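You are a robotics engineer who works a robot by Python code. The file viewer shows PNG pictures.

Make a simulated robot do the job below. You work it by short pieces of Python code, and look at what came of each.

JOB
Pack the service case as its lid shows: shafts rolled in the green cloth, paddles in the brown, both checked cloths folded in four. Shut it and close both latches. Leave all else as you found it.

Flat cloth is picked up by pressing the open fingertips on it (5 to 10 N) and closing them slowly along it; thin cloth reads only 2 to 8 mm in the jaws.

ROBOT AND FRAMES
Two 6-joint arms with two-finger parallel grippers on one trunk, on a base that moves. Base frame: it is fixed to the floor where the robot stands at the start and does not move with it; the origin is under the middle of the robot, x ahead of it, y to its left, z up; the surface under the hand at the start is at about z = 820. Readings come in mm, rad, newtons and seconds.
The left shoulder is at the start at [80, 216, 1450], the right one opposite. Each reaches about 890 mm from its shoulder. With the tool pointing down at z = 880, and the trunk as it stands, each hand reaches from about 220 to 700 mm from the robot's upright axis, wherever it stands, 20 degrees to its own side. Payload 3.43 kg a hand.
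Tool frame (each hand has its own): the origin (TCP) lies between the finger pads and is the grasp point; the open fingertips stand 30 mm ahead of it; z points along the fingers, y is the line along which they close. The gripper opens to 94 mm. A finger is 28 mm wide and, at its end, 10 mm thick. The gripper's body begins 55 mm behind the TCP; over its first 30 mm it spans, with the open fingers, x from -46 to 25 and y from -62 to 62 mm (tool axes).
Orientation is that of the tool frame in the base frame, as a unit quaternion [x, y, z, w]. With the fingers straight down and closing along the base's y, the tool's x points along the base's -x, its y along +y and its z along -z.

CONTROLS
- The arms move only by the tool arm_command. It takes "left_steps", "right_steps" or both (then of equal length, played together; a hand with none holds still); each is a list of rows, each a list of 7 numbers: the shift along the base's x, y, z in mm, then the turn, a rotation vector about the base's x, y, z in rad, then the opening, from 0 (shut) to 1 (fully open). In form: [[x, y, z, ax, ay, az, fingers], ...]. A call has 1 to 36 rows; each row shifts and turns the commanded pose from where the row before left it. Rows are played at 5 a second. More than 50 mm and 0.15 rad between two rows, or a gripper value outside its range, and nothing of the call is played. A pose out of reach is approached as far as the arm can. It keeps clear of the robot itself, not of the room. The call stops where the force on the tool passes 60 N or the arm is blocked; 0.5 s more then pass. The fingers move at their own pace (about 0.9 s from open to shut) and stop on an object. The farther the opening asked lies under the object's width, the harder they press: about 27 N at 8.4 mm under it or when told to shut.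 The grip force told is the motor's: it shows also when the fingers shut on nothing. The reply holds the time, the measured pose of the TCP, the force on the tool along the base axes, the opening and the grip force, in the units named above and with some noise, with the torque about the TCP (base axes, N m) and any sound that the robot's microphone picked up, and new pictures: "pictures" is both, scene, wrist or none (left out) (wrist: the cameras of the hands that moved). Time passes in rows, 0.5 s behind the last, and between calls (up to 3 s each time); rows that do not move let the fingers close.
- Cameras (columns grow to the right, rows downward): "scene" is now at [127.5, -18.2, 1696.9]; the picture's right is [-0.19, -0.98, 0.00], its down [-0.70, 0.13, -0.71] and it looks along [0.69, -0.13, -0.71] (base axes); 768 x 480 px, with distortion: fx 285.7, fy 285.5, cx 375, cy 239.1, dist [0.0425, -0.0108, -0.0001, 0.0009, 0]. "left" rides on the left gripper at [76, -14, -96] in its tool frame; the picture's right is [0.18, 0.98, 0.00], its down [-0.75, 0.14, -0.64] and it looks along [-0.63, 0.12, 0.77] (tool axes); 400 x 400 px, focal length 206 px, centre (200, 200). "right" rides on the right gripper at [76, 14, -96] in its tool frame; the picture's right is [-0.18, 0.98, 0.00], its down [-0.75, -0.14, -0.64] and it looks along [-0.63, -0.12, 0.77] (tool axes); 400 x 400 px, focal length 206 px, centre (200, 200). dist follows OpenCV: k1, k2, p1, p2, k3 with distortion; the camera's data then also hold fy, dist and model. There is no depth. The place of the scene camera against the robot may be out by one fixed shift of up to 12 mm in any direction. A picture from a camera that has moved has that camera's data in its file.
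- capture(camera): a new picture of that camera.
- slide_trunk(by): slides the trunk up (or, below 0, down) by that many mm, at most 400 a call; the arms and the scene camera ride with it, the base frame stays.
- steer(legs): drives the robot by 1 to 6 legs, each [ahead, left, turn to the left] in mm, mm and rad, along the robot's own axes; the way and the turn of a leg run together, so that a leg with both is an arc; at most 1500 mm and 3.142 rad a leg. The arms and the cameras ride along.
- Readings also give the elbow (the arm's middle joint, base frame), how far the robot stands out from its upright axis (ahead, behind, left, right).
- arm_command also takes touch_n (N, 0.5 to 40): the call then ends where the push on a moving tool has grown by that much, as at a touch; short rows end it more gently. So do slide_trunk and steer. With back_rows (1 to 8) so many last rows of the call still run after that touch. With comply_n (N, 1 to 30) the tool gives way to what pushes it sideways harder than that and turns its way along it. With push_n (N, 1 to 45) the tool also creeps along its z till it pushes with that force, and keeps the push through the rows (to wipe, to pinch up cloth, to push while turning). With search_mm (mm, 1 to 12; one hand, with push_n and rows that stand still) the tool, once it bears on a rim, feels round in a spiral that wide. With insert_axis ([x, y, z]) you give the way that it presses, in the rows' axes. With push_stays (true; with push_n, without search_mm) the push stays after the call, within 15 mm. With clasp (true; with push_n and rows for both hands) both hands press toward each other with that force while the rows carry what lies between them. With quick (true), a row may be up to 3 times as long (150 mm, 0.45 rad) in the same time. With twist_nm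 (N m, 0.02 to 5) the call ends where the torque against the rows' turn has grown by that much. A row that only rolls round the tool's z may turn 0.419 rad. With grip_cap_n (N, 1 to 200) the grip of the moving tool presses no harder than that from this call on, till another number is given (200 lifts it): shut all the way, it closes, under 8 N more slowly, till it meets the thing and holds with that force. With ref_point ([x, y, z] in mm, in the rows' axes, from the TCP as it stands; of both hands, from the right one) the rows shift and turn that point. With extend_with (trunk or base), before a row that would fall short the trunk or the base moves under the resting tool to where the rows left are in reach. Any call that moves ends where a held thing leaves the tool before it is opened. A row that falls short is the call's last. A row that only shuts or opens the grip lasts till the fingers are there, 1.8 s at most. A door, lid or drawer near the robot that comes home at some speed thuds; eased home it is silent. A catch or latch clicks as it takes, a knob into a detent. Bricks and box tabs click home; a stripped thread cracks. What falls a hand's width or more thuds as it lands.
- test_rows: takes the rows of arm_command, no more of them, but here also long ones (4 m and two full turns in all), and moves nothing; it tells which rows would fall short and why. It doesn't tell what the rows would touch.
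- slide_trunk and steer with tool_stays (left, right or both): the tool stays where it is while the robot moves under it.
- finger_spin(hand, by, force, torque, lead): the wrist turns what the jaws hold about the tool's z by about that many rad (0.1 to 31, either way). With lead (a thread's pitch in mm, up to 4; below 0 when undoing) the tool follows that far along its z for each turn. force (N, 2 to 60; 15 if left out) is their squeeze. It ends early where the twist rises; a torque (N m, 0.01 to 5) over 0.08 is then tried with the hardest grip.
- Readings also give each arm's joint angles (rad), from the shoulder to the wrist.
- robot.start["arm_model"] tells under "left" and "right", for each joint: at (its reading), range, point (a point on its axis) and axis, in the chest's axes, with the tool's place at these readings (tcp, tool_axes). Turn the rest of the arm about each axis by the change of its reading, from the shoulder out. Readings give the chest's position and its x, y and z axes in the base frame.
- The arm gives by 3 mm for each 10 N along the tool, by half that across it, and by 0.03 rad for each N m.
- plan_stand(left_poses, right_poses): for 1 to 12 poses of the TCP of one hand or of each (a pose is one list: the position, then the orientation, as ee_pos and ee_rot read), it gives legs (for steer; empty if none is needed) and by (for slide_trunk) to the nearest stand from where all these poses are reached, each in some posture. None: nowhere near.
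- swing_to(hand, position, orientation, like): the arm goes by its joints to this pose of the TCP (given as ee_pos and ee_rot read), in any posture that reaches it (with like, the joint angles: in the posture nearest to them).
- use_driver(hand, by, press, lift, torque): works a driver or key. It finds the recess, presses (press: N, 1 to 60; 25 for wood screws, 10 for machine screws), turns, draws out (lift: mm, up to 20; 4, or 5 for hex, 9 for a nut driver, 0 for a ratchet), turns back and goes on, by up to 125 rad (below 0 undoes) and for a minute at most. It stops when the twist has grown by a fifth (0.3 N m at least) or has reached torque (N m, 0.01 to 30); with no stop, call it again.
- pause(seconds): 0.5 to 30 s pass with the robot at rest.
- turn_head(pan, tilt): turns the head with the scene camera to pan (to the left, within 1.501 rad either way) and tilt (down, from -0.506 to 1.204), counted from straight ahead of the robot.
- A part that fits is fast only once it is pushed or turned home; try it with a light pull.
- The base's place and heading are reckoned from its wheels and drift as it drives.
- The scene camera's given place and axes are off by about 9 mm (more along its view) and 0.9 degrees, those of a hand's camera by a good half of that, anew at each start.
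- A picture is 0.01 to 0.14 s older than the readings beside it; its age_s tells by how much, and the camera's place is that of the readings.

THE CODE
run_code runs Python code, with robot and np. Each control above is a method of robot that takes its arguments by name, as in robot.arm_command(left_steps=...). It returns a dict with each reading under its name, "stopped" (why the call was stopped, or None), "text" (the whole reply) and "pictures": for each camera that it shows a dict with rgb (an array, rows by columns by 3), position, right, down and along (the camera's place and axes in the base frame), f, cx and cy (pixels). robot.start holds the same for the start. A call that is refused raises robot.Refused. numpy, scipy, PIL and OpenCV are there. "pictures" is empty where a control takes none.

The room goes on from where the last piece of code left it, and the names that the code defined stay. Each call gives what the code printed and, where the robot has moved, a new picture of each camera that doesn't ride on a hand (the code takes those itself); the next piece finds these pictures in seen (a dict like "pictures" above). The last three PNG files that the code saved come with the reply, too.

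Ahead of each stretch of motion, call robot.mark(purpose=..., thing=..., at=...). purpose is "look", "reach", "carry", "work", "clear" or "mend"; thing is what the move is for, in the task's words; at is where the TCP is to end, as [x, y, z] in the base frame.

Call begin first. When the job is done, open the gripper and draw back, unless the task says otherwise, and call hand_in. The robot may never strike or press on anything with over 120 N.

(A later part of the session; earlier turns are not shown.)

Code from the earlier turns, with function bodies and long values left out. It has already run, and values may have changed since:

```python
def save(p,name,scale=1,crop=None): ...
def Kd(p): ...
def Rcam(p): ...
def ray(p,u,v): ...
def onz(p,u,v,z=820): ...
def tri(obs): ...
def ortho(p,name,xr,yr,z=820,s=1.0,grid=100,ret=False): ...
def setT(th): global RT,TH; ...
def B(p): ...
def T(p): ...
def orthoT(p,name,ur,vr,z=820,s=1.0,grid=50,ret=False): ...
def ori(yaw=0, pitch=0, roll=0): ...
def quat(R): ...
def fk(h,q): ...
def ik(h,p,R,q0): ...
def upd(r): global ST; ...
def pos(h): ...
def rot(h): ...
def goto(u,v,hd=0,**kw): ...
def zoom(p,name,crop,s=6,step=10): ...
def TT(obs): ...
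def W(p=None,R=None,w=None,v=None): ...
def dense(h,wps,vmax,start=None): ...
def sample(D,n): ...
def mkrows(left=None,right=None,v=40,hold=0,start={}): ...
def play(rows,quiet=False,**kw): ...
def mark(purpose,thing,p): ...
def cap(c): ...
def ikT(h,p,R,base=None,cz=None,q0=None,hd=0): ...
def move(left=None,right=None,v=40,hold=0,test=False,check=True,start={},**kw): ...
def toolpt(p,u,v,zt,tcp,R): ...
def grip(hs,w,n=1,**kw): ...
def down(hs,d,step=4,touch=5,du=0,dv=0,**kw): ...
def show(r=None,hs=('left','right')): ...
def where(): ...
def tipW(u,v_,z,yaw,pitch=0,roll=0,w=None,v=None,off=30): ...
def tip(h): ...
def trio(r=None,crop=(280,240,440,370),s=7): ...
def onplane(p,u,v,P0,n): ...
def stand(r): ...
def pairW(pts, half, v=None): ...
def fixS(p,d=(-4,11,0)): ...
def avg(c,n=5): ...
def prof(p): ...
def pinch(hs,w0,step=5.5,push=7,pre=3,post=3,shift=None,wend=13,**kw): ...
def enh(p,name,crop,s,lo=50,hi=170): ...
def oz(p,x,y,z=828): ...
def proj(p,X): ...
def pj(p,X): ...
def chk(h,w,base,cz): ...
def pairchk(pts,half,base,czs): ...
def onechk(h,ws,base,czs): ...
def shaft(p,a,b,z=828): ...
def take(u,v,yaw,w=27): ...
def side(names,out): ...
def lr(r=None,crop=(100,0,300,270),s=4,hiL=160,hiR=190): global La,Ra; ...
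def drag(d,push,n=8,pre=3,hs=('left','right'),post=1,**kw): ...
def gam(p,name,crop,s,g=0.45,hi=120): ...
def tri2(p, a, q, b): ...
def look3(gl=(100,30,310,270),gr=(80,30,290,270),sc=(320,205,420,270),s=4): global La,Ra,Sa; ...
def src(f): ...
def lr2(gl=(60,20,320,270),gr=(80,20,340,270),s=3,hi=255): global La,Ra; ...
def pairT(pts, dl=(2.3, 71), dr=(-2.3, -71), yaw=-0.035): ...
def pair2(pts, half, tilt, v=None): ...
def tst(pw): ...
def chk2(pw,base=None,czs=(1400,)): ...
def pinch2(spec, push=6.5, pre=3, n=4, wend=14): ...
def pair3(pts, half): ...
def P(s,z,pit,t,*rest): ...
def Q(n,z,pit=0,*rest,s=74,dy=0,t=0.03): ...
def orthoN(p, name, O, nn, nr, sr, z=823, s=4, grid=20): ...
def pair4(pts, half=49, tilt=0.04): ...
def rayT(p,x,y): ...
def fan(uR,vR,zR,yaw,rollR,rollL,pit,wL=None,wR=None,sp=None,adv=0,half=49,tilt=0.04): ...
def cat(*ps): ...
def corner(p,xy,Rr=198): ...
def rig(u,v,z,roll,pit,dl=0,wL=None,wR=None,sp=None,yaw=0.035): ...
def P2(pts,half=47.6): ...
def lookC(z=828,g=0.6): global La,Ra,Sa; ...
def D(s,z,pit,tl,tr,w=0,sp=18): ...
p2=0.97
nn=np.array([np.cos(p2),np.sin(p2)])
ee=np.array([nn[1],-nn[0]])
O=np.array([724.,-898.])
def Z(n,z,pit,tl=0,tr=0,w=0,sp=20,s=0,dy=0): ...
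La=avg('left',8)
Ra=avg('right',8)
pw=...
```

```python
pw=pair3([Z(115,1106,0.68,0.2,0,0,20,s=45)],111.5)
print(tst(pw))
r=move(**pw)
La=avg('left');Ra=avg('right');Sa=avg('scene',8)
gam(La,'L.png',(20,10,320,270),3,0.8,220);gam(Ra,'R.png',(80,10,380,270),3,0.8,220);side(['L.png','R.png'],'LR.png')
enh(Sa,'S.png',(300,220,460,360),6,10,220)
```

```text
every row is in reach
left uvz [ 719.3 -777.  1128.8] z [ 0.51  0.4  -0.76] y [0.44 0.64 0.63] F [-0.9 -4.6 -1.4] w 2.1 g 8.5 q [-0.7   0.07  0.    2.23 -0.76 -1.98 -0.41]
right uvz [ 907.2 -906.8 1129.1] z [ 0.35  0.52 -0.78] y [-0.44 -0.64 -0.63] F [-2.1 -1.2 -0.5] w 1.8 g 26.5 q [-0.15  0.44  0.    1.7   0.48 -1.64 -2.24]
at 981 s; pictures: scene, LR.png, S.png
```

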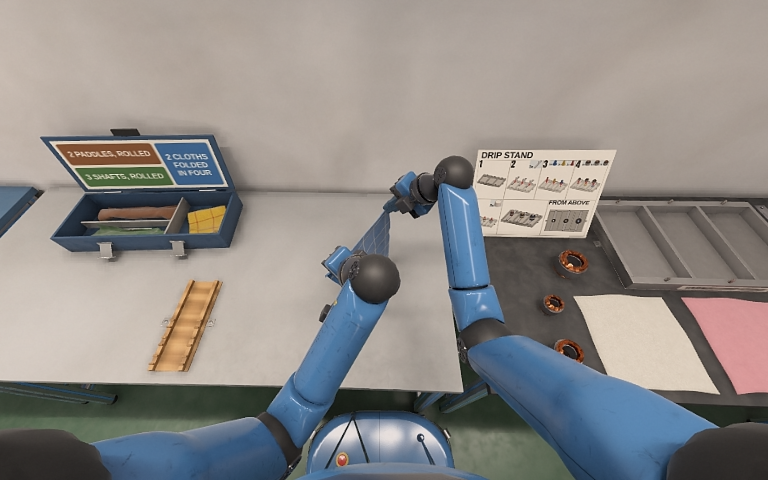

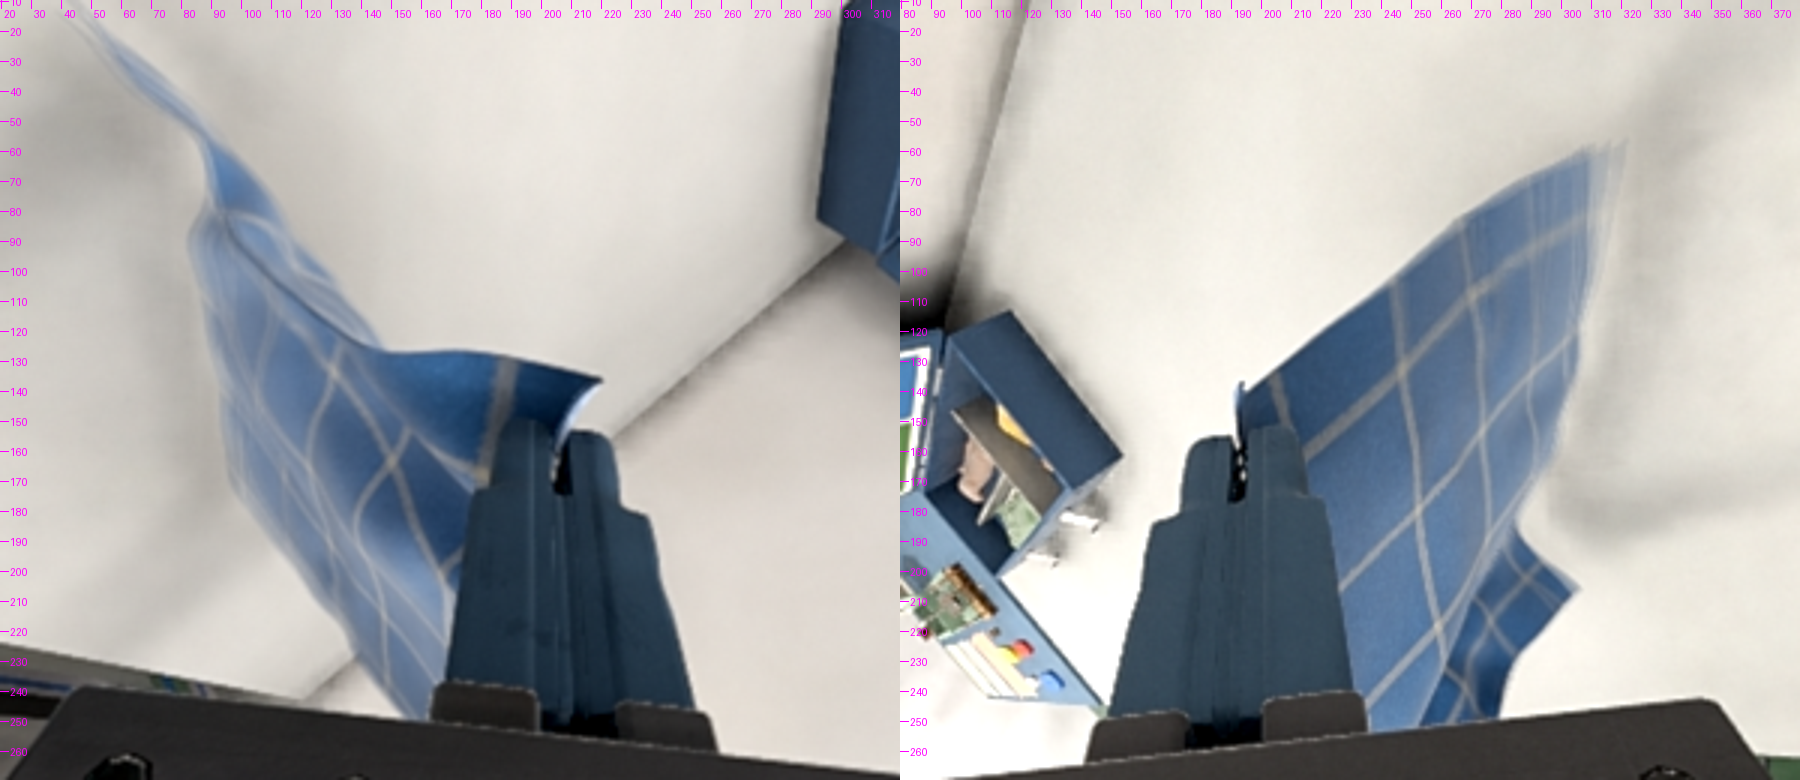

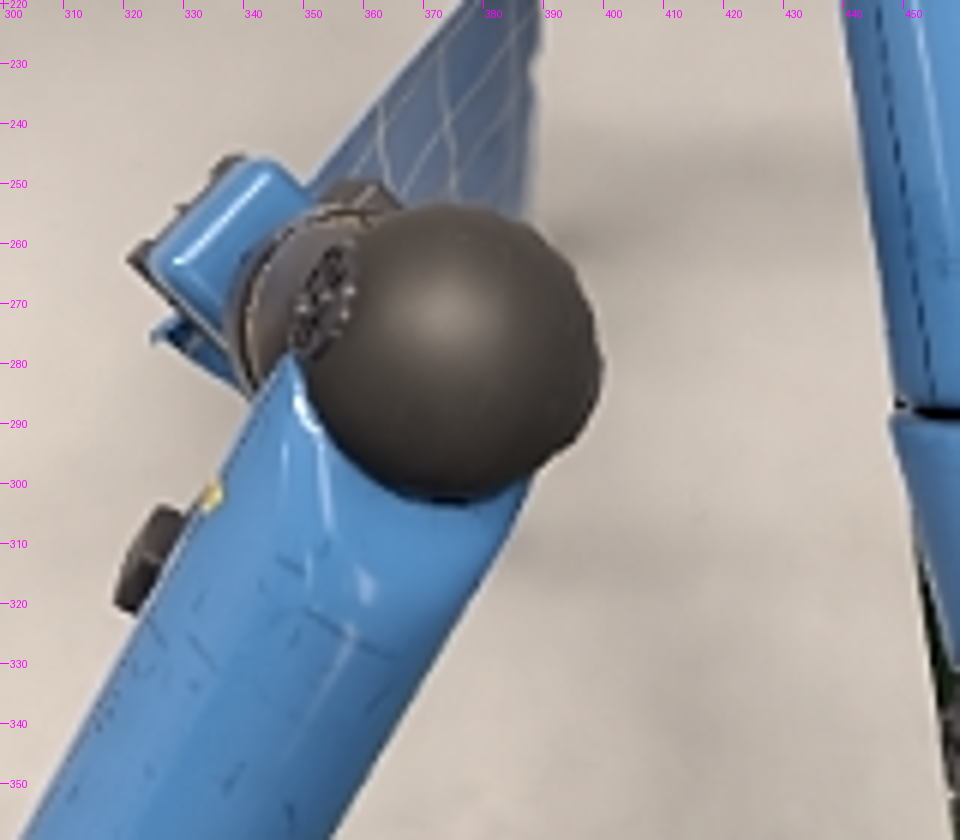

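```python
La=avg('left',8);Ra=avg('right',8)
gam(La,'L.png',(30,0,230,190),6,0.9,200);gam(Ra,'R.png',(210,160,320,270),7,0.9,200);side(['L.png','R.png'],'LR.png')
# points of the left edge, with the hanging depth taken from the stripes
for nm,xy,dz in[('116',(187,128),11),('edge58',(140,126),69),('mid',(96,84),127),('-58',(86,55),185),('silh',(113,85),120)]:
    p=oz(La,*xy,1106-dz); q=p[:2]-O; print(nm,np.round([q@nn,q@ee,p[2]]))
```

```text
116 [ 107.  -96. 1095.]
edge58 [ 104.  -62. 1037.]
mid [ 92. -72. 979.]
-58 [103. -73. 921.]
silh [104. -73. 986.]
at 981 s; pictures: LR.png
```

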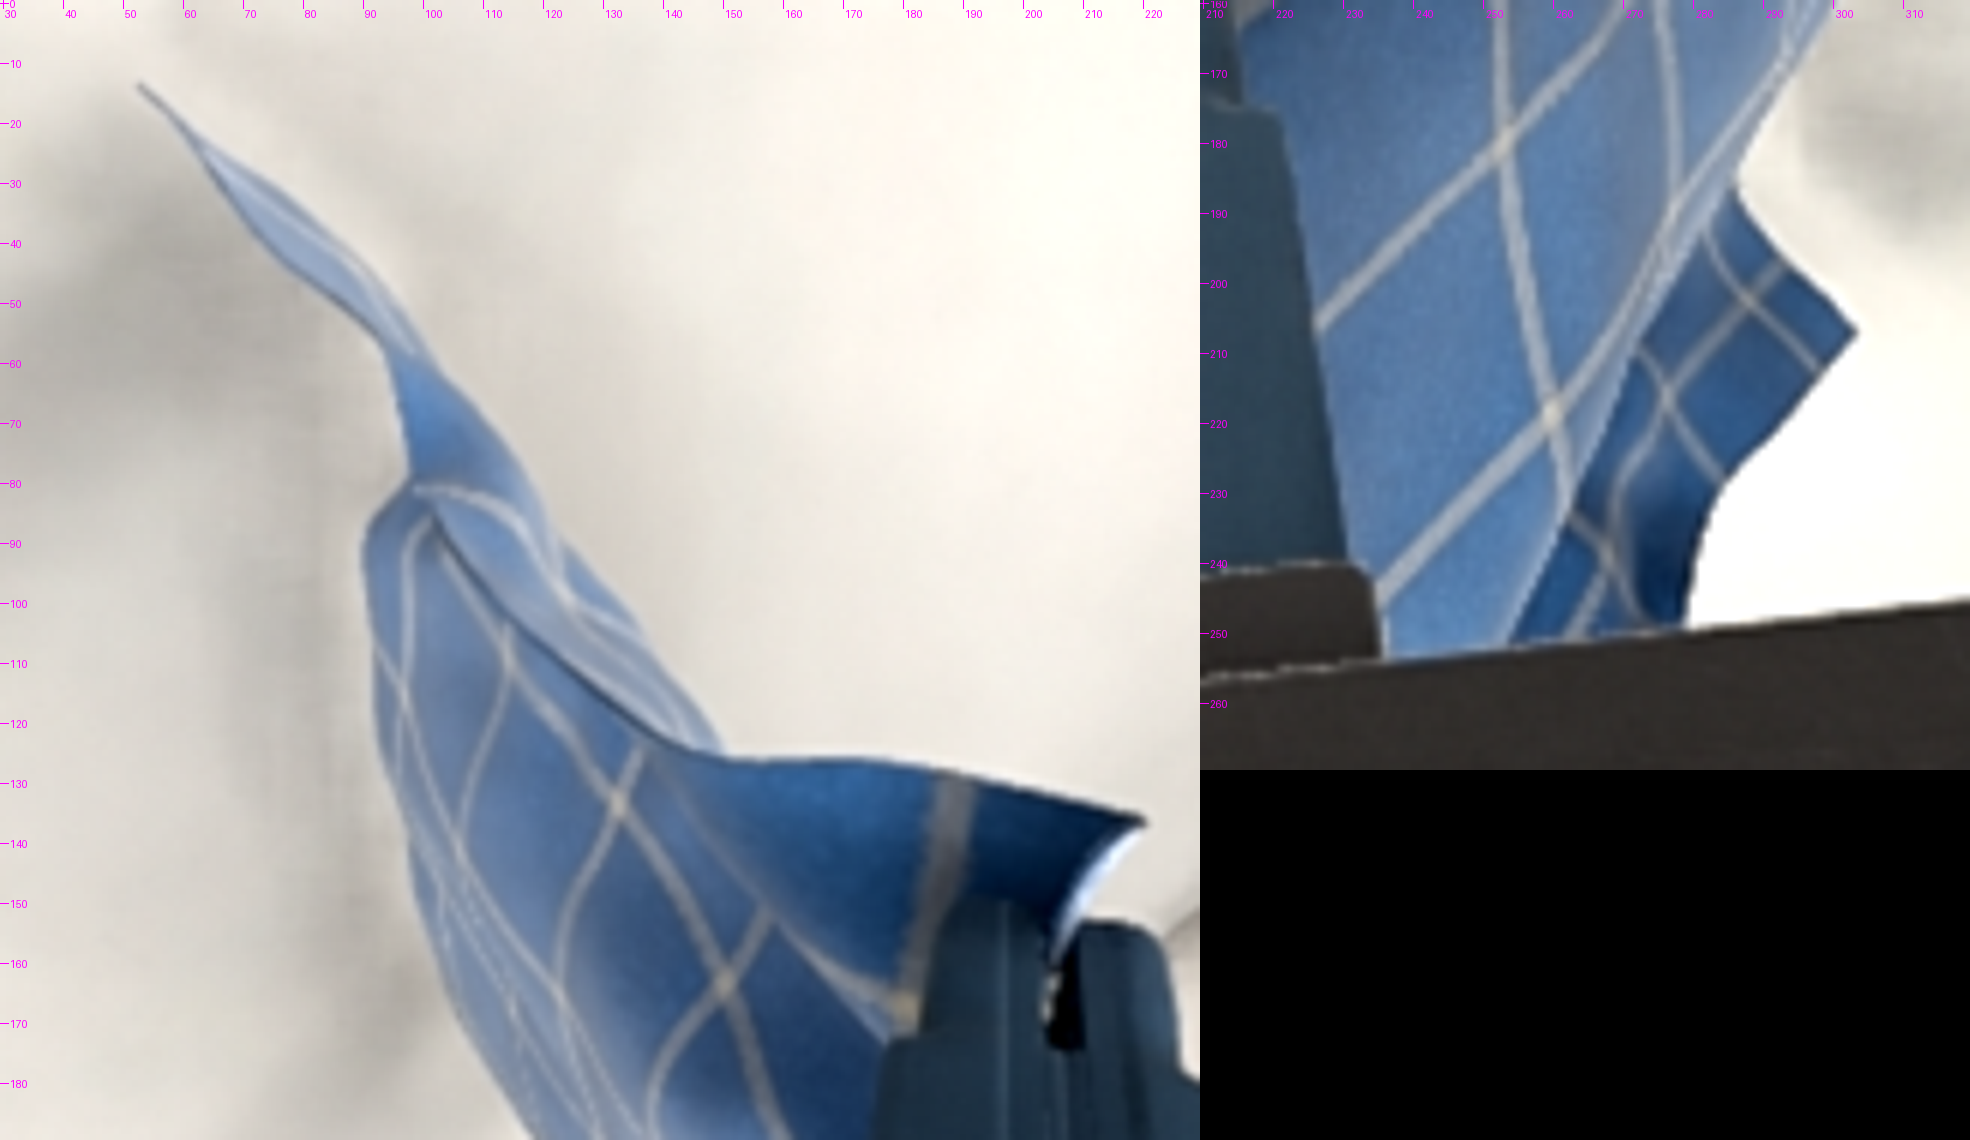

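```python
pts=[Z(100,1075,0.6,0.2,0,0,14,s=45),Z(50,1060,0.56,0.2,0,0,14,s=45),Z(-10,1005,0.42,0.17,0,0,18,s=45),Z(-62,953,0.25,0.15,0,0,18,s=45)]
pts2=[Z(-20,935,0.15,0.1,0,0,16,s=45),Z(25,895,0.05,0.06,-0.03,0,16,s=45),Z(62,830,0.0,0.03,-0.08,0,14,s=45),Z(76,828,0.0,0.03,-0.08,0,14,s=45)]
pw=pair3(pts+pts2,111);print(tst(pw));chk2(pw,None,(1460,))
q=O+12*nn+(45-145+3)*ee;pw=pair2([(q[0],q[1],822,p2-np.pi/2,0.05)],49,(0.04,0.04));print(q);chk2(pw,None,(1460,))
```

```text
every row is in reach
1460  0.0(2.19,-1.96,-0.31)  0.0(1.68,-1.65,-2.26) |  0.0(2.15,-2.00,-0.18)  0.0(1.77,-1.71,-2.32) |  0.0(2.03,-1.97,0.06)  0.0(1.76,-1.75,-2.41) |  0.0(1.91,-1.86,0.23)  0.0(1.71,-1.76,-2.49) |  0.0(1.90,-1.82,0.10)  0.0(1.52,-1.72,-2.41) |  0.0(1.78,-1.72,-0.05)  0.0(1.22,-1.58,-2.32) |  0.0(1.54,-1.55,-0.17)  0.0(0.73,-1.27,-2.22) |  0.0(1.53,-1.54,-0.21)  0.0(0.59,-1.20,-2.20)
[ 650.76968018 -833.26731692]
1460  0.0(1.62,-1.52,-1.78)  0.0(1.66,-1.51,-0.26)
at 981 s; pictures: scene
```

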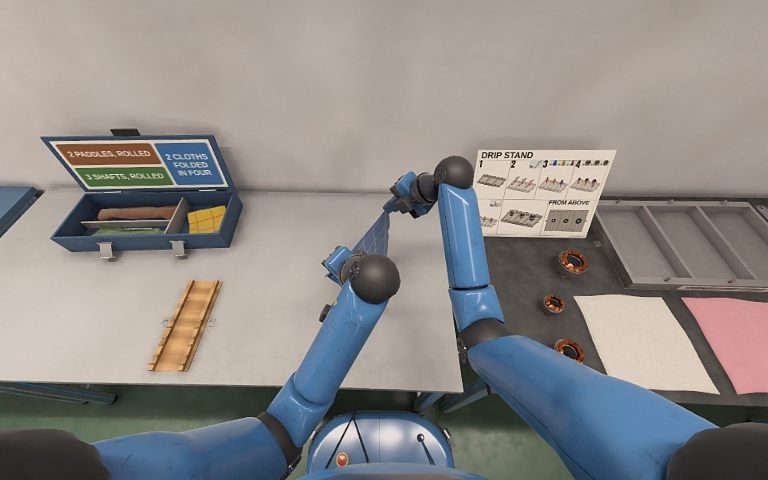

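```python
pw=pair3(pts,111)
mark('work','checked cloths',pw['right'][-1]['p'])
r=move(**pw,touch_n=14)
La=avg('left');Ra=avg('right');Sa=avg('scene',8)
gam(La,'L.png',(100,0,400,270),3,0.8,220);gam(Ra,'R.png',(0,0,300,270),3,0.8,220);side(['L.png','R.png'],'LR.png')
orthoN(La,'L.png',O,nn,(-80,140),(-130,60),821.5,4,20);orthoN(Ra,'R.png',O,nn,(-80,140),(30,220),821.5,4,20);side(['L.png','R.png'],'O.png')
orthoN(fixS(Sa),'S.png',O,nn,(-80,140),(-130,220),821.5,3,20)
```

```text
left uvz [ 626.5 -915.7  982. ] z [ 0.26  0.12 -0.96] y [0.55 0.8  0.25] F [ 0.4  1.1 -0.5] w 2.1 g 7.8 q [-0.95  0.03  0.    1.91 -0.3  -1.87  0.23]
right uvz [  813.3 -1043.9   982.2] z [ 0.15  0.2  -0.97] y [-0.55 -0.8  -0.25] F [-0.7  0.3 -0.7] w 1.8 g 27.4 q [ 0.01  0.19  0.    1.71  0.21 -1.75 -2.49]
at 991 s; pictures: scene, LR.png, O.png, S.png
```

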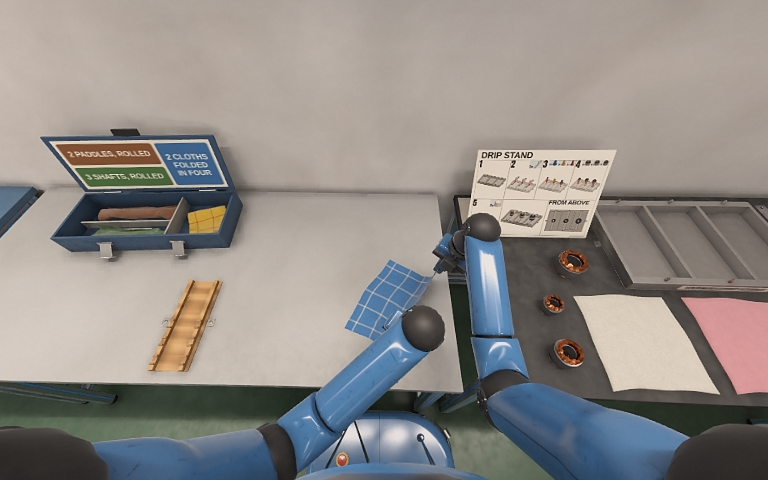

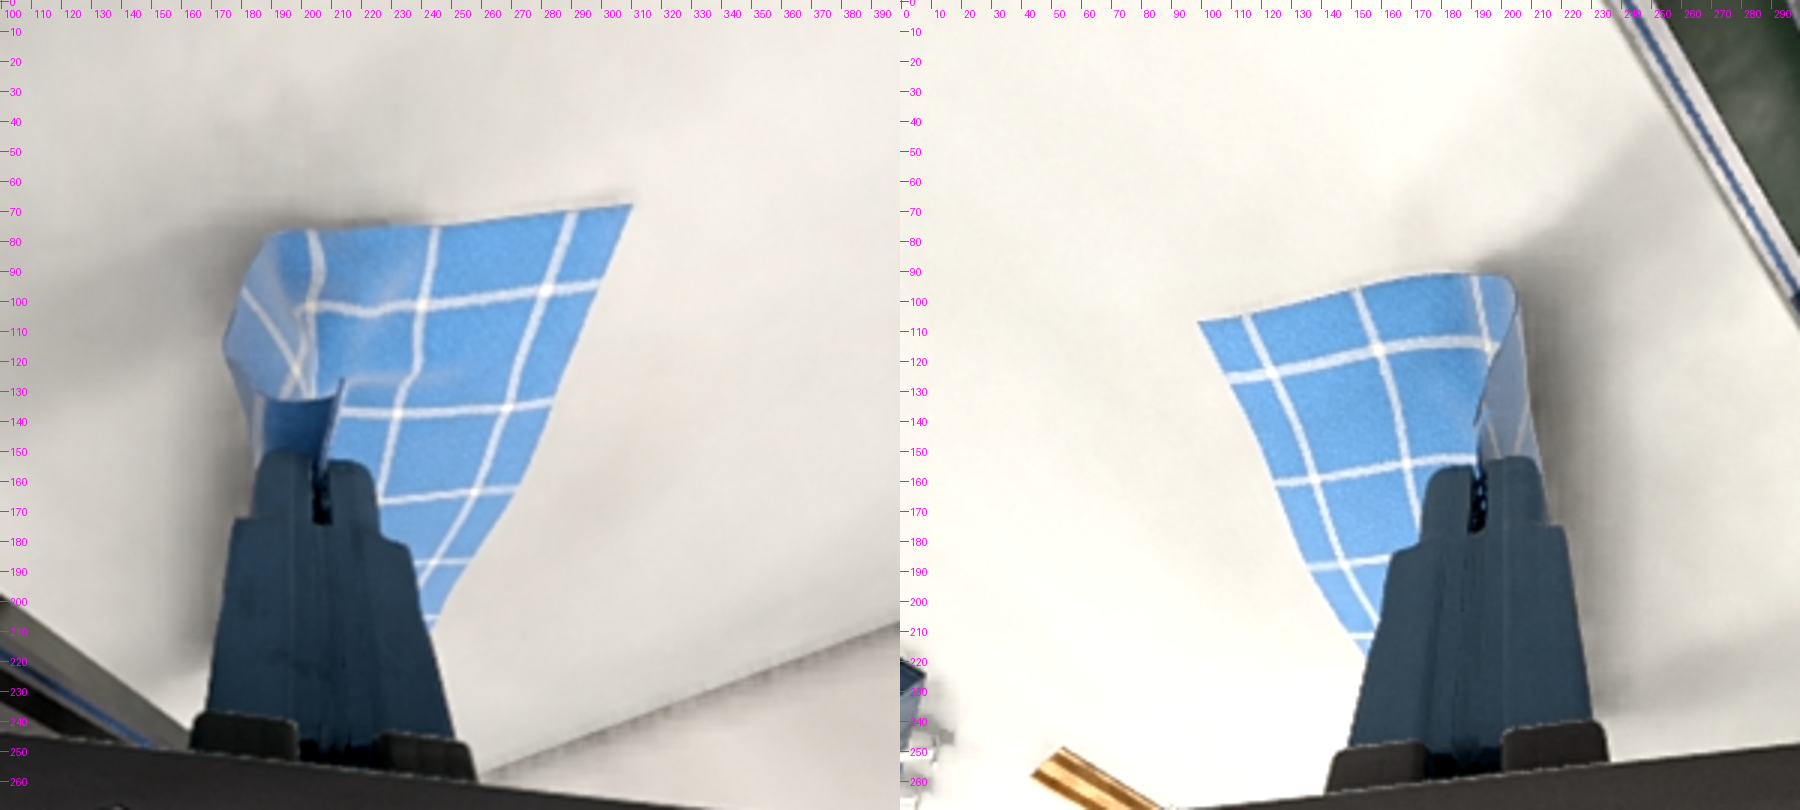

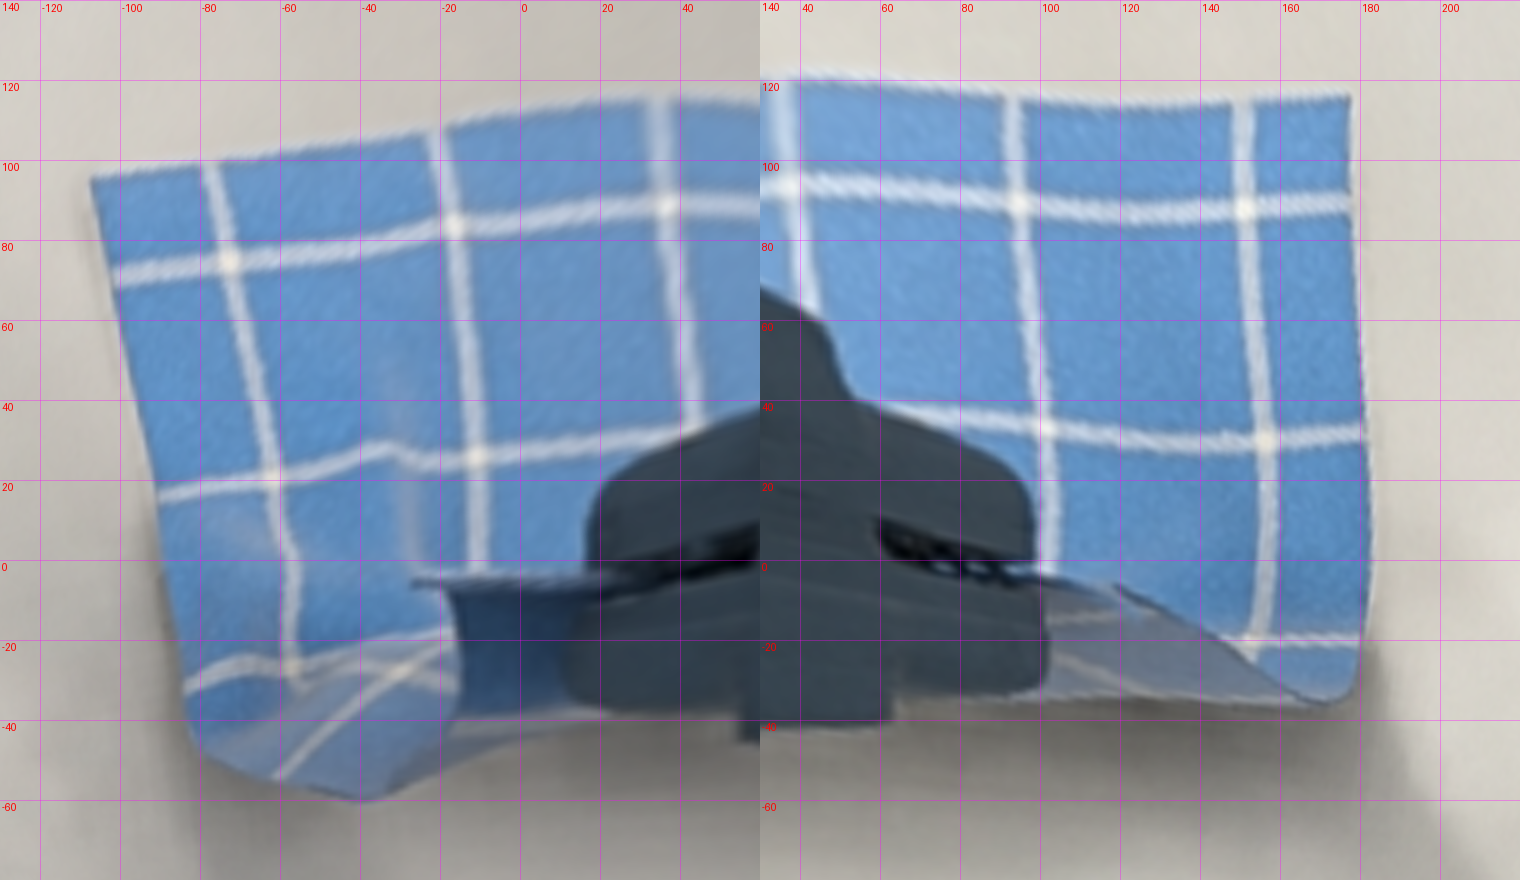

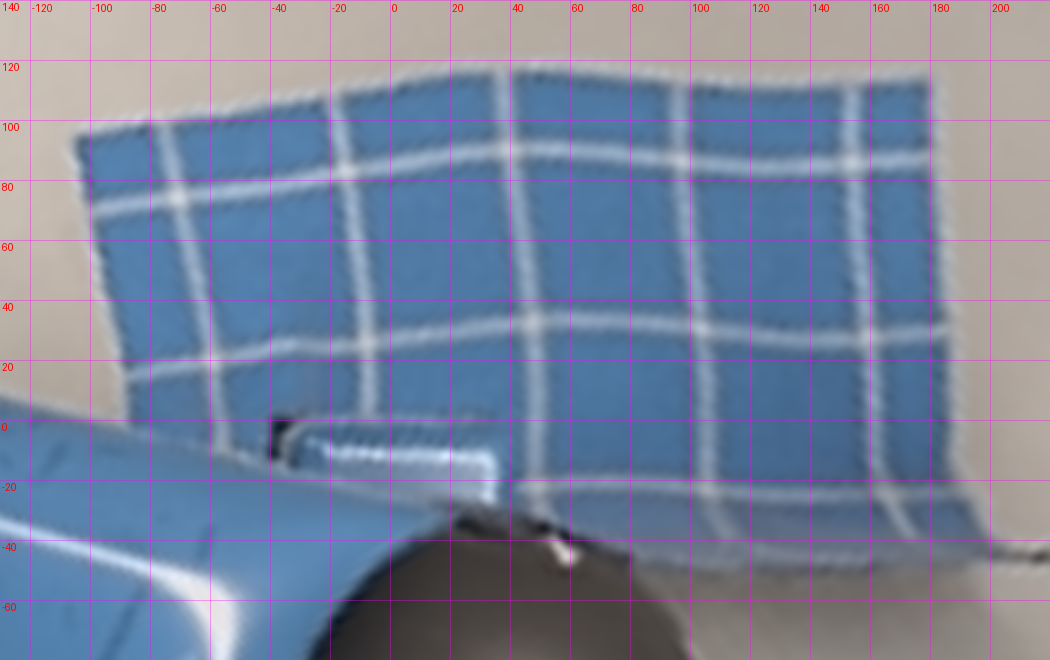

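```python
ptsF=[Z(-15,938,0.15,0.1,0,0,16,s=42,dy=0.04),Z(35,902,0.05,0.06,-0.06,0,16,s=40,dy=0.07),Z(78,845,0.0,0.03,-0.13,0,14,s=38.5,dy=0.08)]
ptsE=[Z(86,828,0.0,0.03,-0.14,0,14,s=38.5,dy=0.08),Z(97,829,0.0,0.03,-0.14,0,14,s=38.5,dy=0.08)]
pw=pair3(ptsF+ptsE,111);print(tst(pw));chk2(pw,None,(1460,))
pw=pair3(ptsF,111)
mark('work','checked cloths',pw['right'][-1]['p'])
r=move(**pw,touch_n=14)
La=avg('left');Ra=avg('right');Sa=avg('scene',8)
gam(La,'L.png',(0,0,300,270),3,0.8,220);gam(Ra,'R.png',(100,0,400,270),3,0.8,220);side(['L.png','R.png'],'LR.png')
orthoN(La,'L.png',O,nn,(-80,140),(-130,60),821.5,4,20);orthoN(Ra,'R.png',O,nn,(-80,140),(30,220),821.5,4,20);side(['L.png','R.png'],'O.png')
orthoN(fixS(Sa),'S.png',O,nn,(-80,140),(-130,220),821.5,3,20)
```

```text
every row is in reach
1460  0.0(1.91,-1.84,0.14)  0.0(1.51,-1.73,-2.43) |  0.0(1.81,-1.75,0.02)  0.0(1.22,-1.57,-2.35) |  0.0(1.61,-1.60,-0.11)  0.0(0.76,-1.27,-2.24) |  0.0(1.54,-1.54,-0.13)  0.0(0.56,-1.15,-2.21) |  0.0(1.54,-1.55,-0.16)  0.0(0.42,-1.08,-2.19)
left uvz [ 703.5 -799.   873.8] z [ 0.03 -0.01 -1.  ] y [0.49 0.87 0.  ] F [ 2.3  1.2 -0.2] w 2.1 g 8.0 q [-0.42  0.02  0.    1.6   0.   -1.59 -0.11]
right uvz [ 893.5 -907.9  874.5] z [ 0.11 -0.06 -0.99] y [-0.5  -0.86 -0.  ] F [-0.7  0.4  1.4] w 1.8 g 27.1 q [-0.35  0.61  0.    0.74 -0.1  -1.27 -2.24]
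at 999 s; pictures: scene, LR.png, O.png, S.png
```

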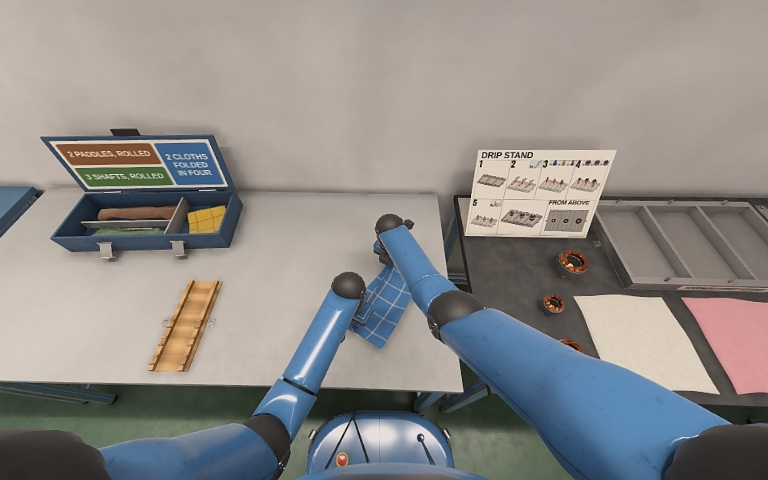

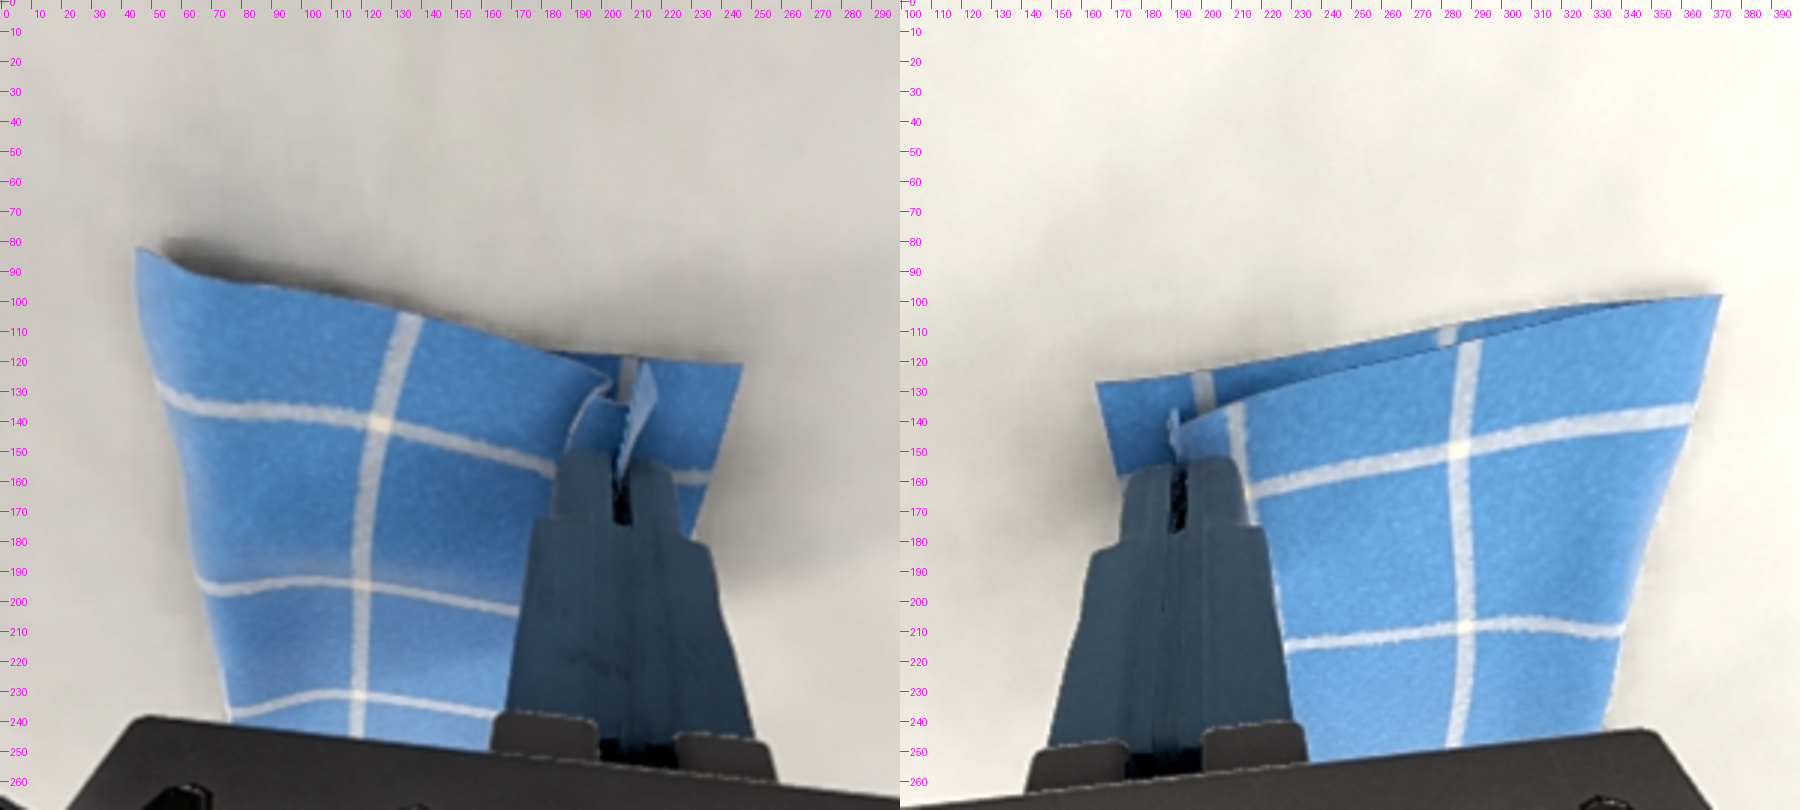

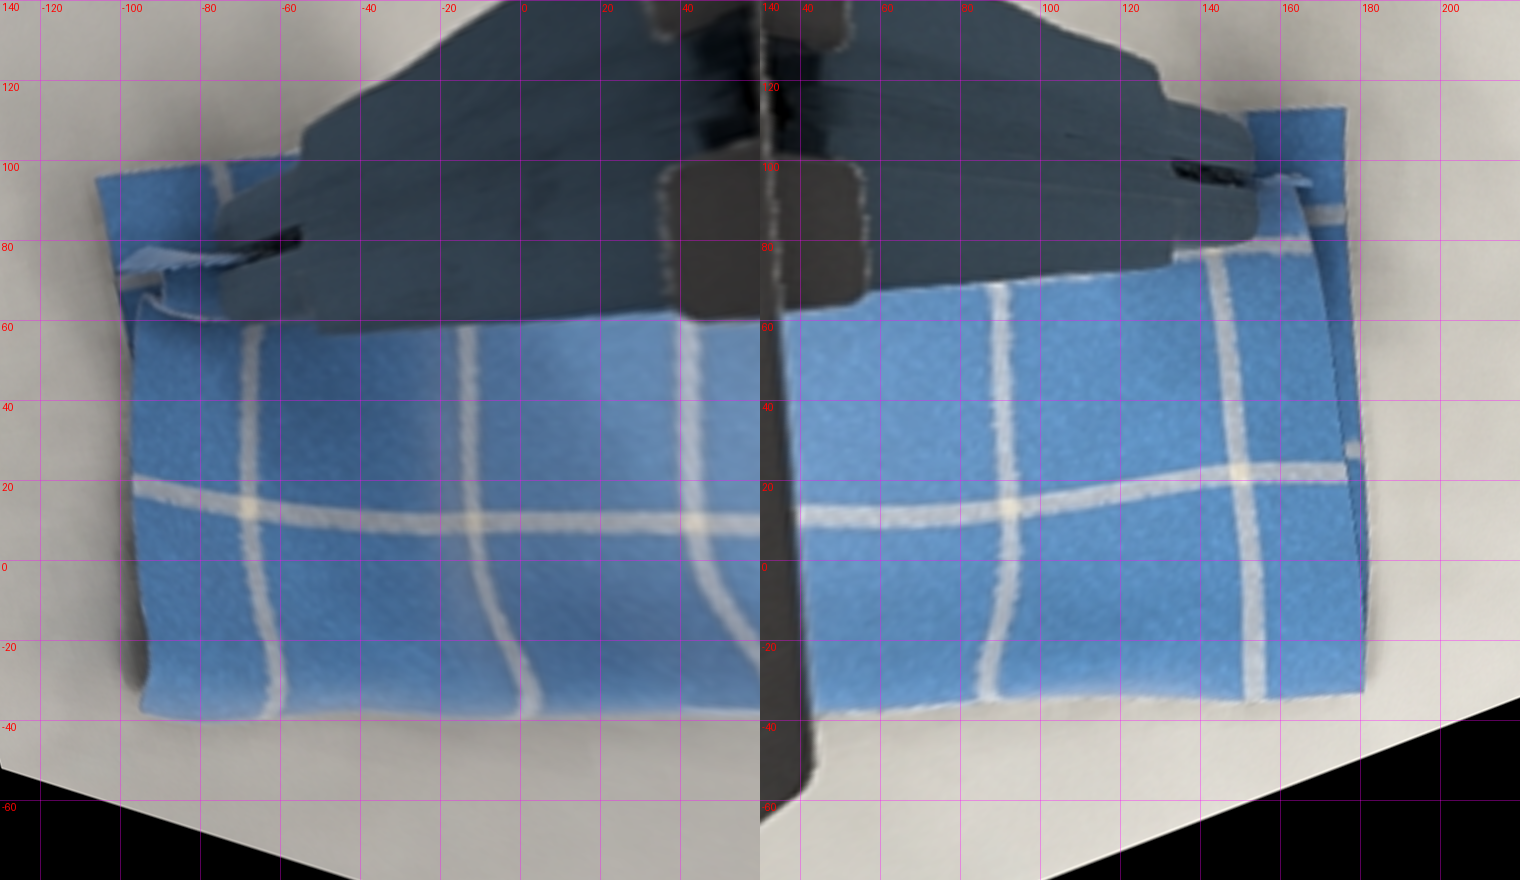

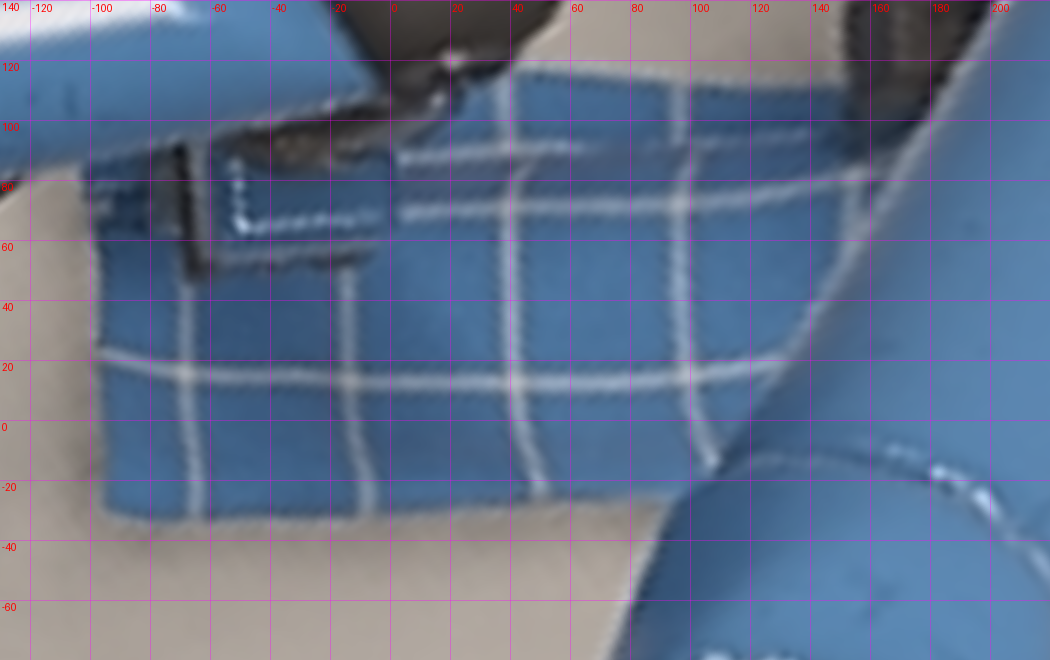

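```python
pw=pair3([Z(88,828,0.0,0.03,-0.14,0,8,s=39,dy=0.08),Z(88.5,827.5,0.0,0.03,-0.14,14,0.3,s=39,dy=0.08),Z(98,830,0.0,0.03,-0.14,24,4,s=39,dy=0.08),Z(98,862,0.0,0.03,-0.12,28,16,s=39,dy=0.08)],111)
print(tst(pw))
r=move(**pw,touch_n=14)
q=O+30*nn-108*ee; yS=p2-np.pi/2+0.03
qm=O+55*nn-45*ee
pw=cat(pair2([(qm[0],qm[1],895,0.25,0.08,36,45)],75,(0.03,0.0)),pair2([(q[0],q[1],880,yS,0.08,40,40)],49,(0.04,0.04)))
print(tst(pw))
mark('reach','checked cloths',pw['right'][-1]['p'])
r=move(**pw)
La=avg('left');Ra=avg('right');Sa=avg('scene',8)
gam(La,'L.png',(100,50,400,270),3,0.8,220);gam(Ra,'R.png',(0,50,300,270),3,0.8,220);side(['L.png','R.png'],'LR.png')
orthoN(La,'L.png',O,nn,(-60,140),(-130,60),822,4,20);orthoN(Ra,'R.png',O,nn,(-60,140),(-130,60),822,4,20);side(['L.png','R.png'],'O.png')
orthoN(fixS(Sa),'S.png',O,nn,(-80,140),(-130,220),821.5,3,20)
```

```text
every row is in reach
left uvz [ 713.7 -783.6  892.2] z [ 0.03 -0.01 -1.  ] y [0.5  0.86 0.  ] F [-1.2 -1.5 -1.5] w 26.9 g 0.1 q [-0.36  0.03  0.    1.65  0.   -1.65 -0.17]
right uvz [ 904.1 -893.   891.8] z [ 0.1  -0.06 -0.99] y [-0.5  -0.87  0.  ] F [ 1.1 -0.1 -1.4] w 28.7 g 0.1 q [-0.37  0.67  0.    0.69 -0.1  -1.29 -2.22]
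every row is in reach
left uvz [ 676.9 -769.4  910. ] z [ 0.04 -0.07 -1.  ] y [ 0.84 -0.54  0.08] F [-0.8 -0.9 -2.7] w 38.8 g 0.0 q [-0.33 -0.1   0.    1.84  0.05 -1.68 -1.81]
right uvz [ 622.6 -853.   910. ] z [ 0.09 -0.01 -1.  ] y [-0.84  0.54 -0.08] F [1.4 0.4 1.9] w 39.5 g 0.1 q [-0.77 -0.06  0.    1.8  -0.07 -1.69 -0.24]
at 1007 s; pictures: scene, LR.png, O.png, S.png
```

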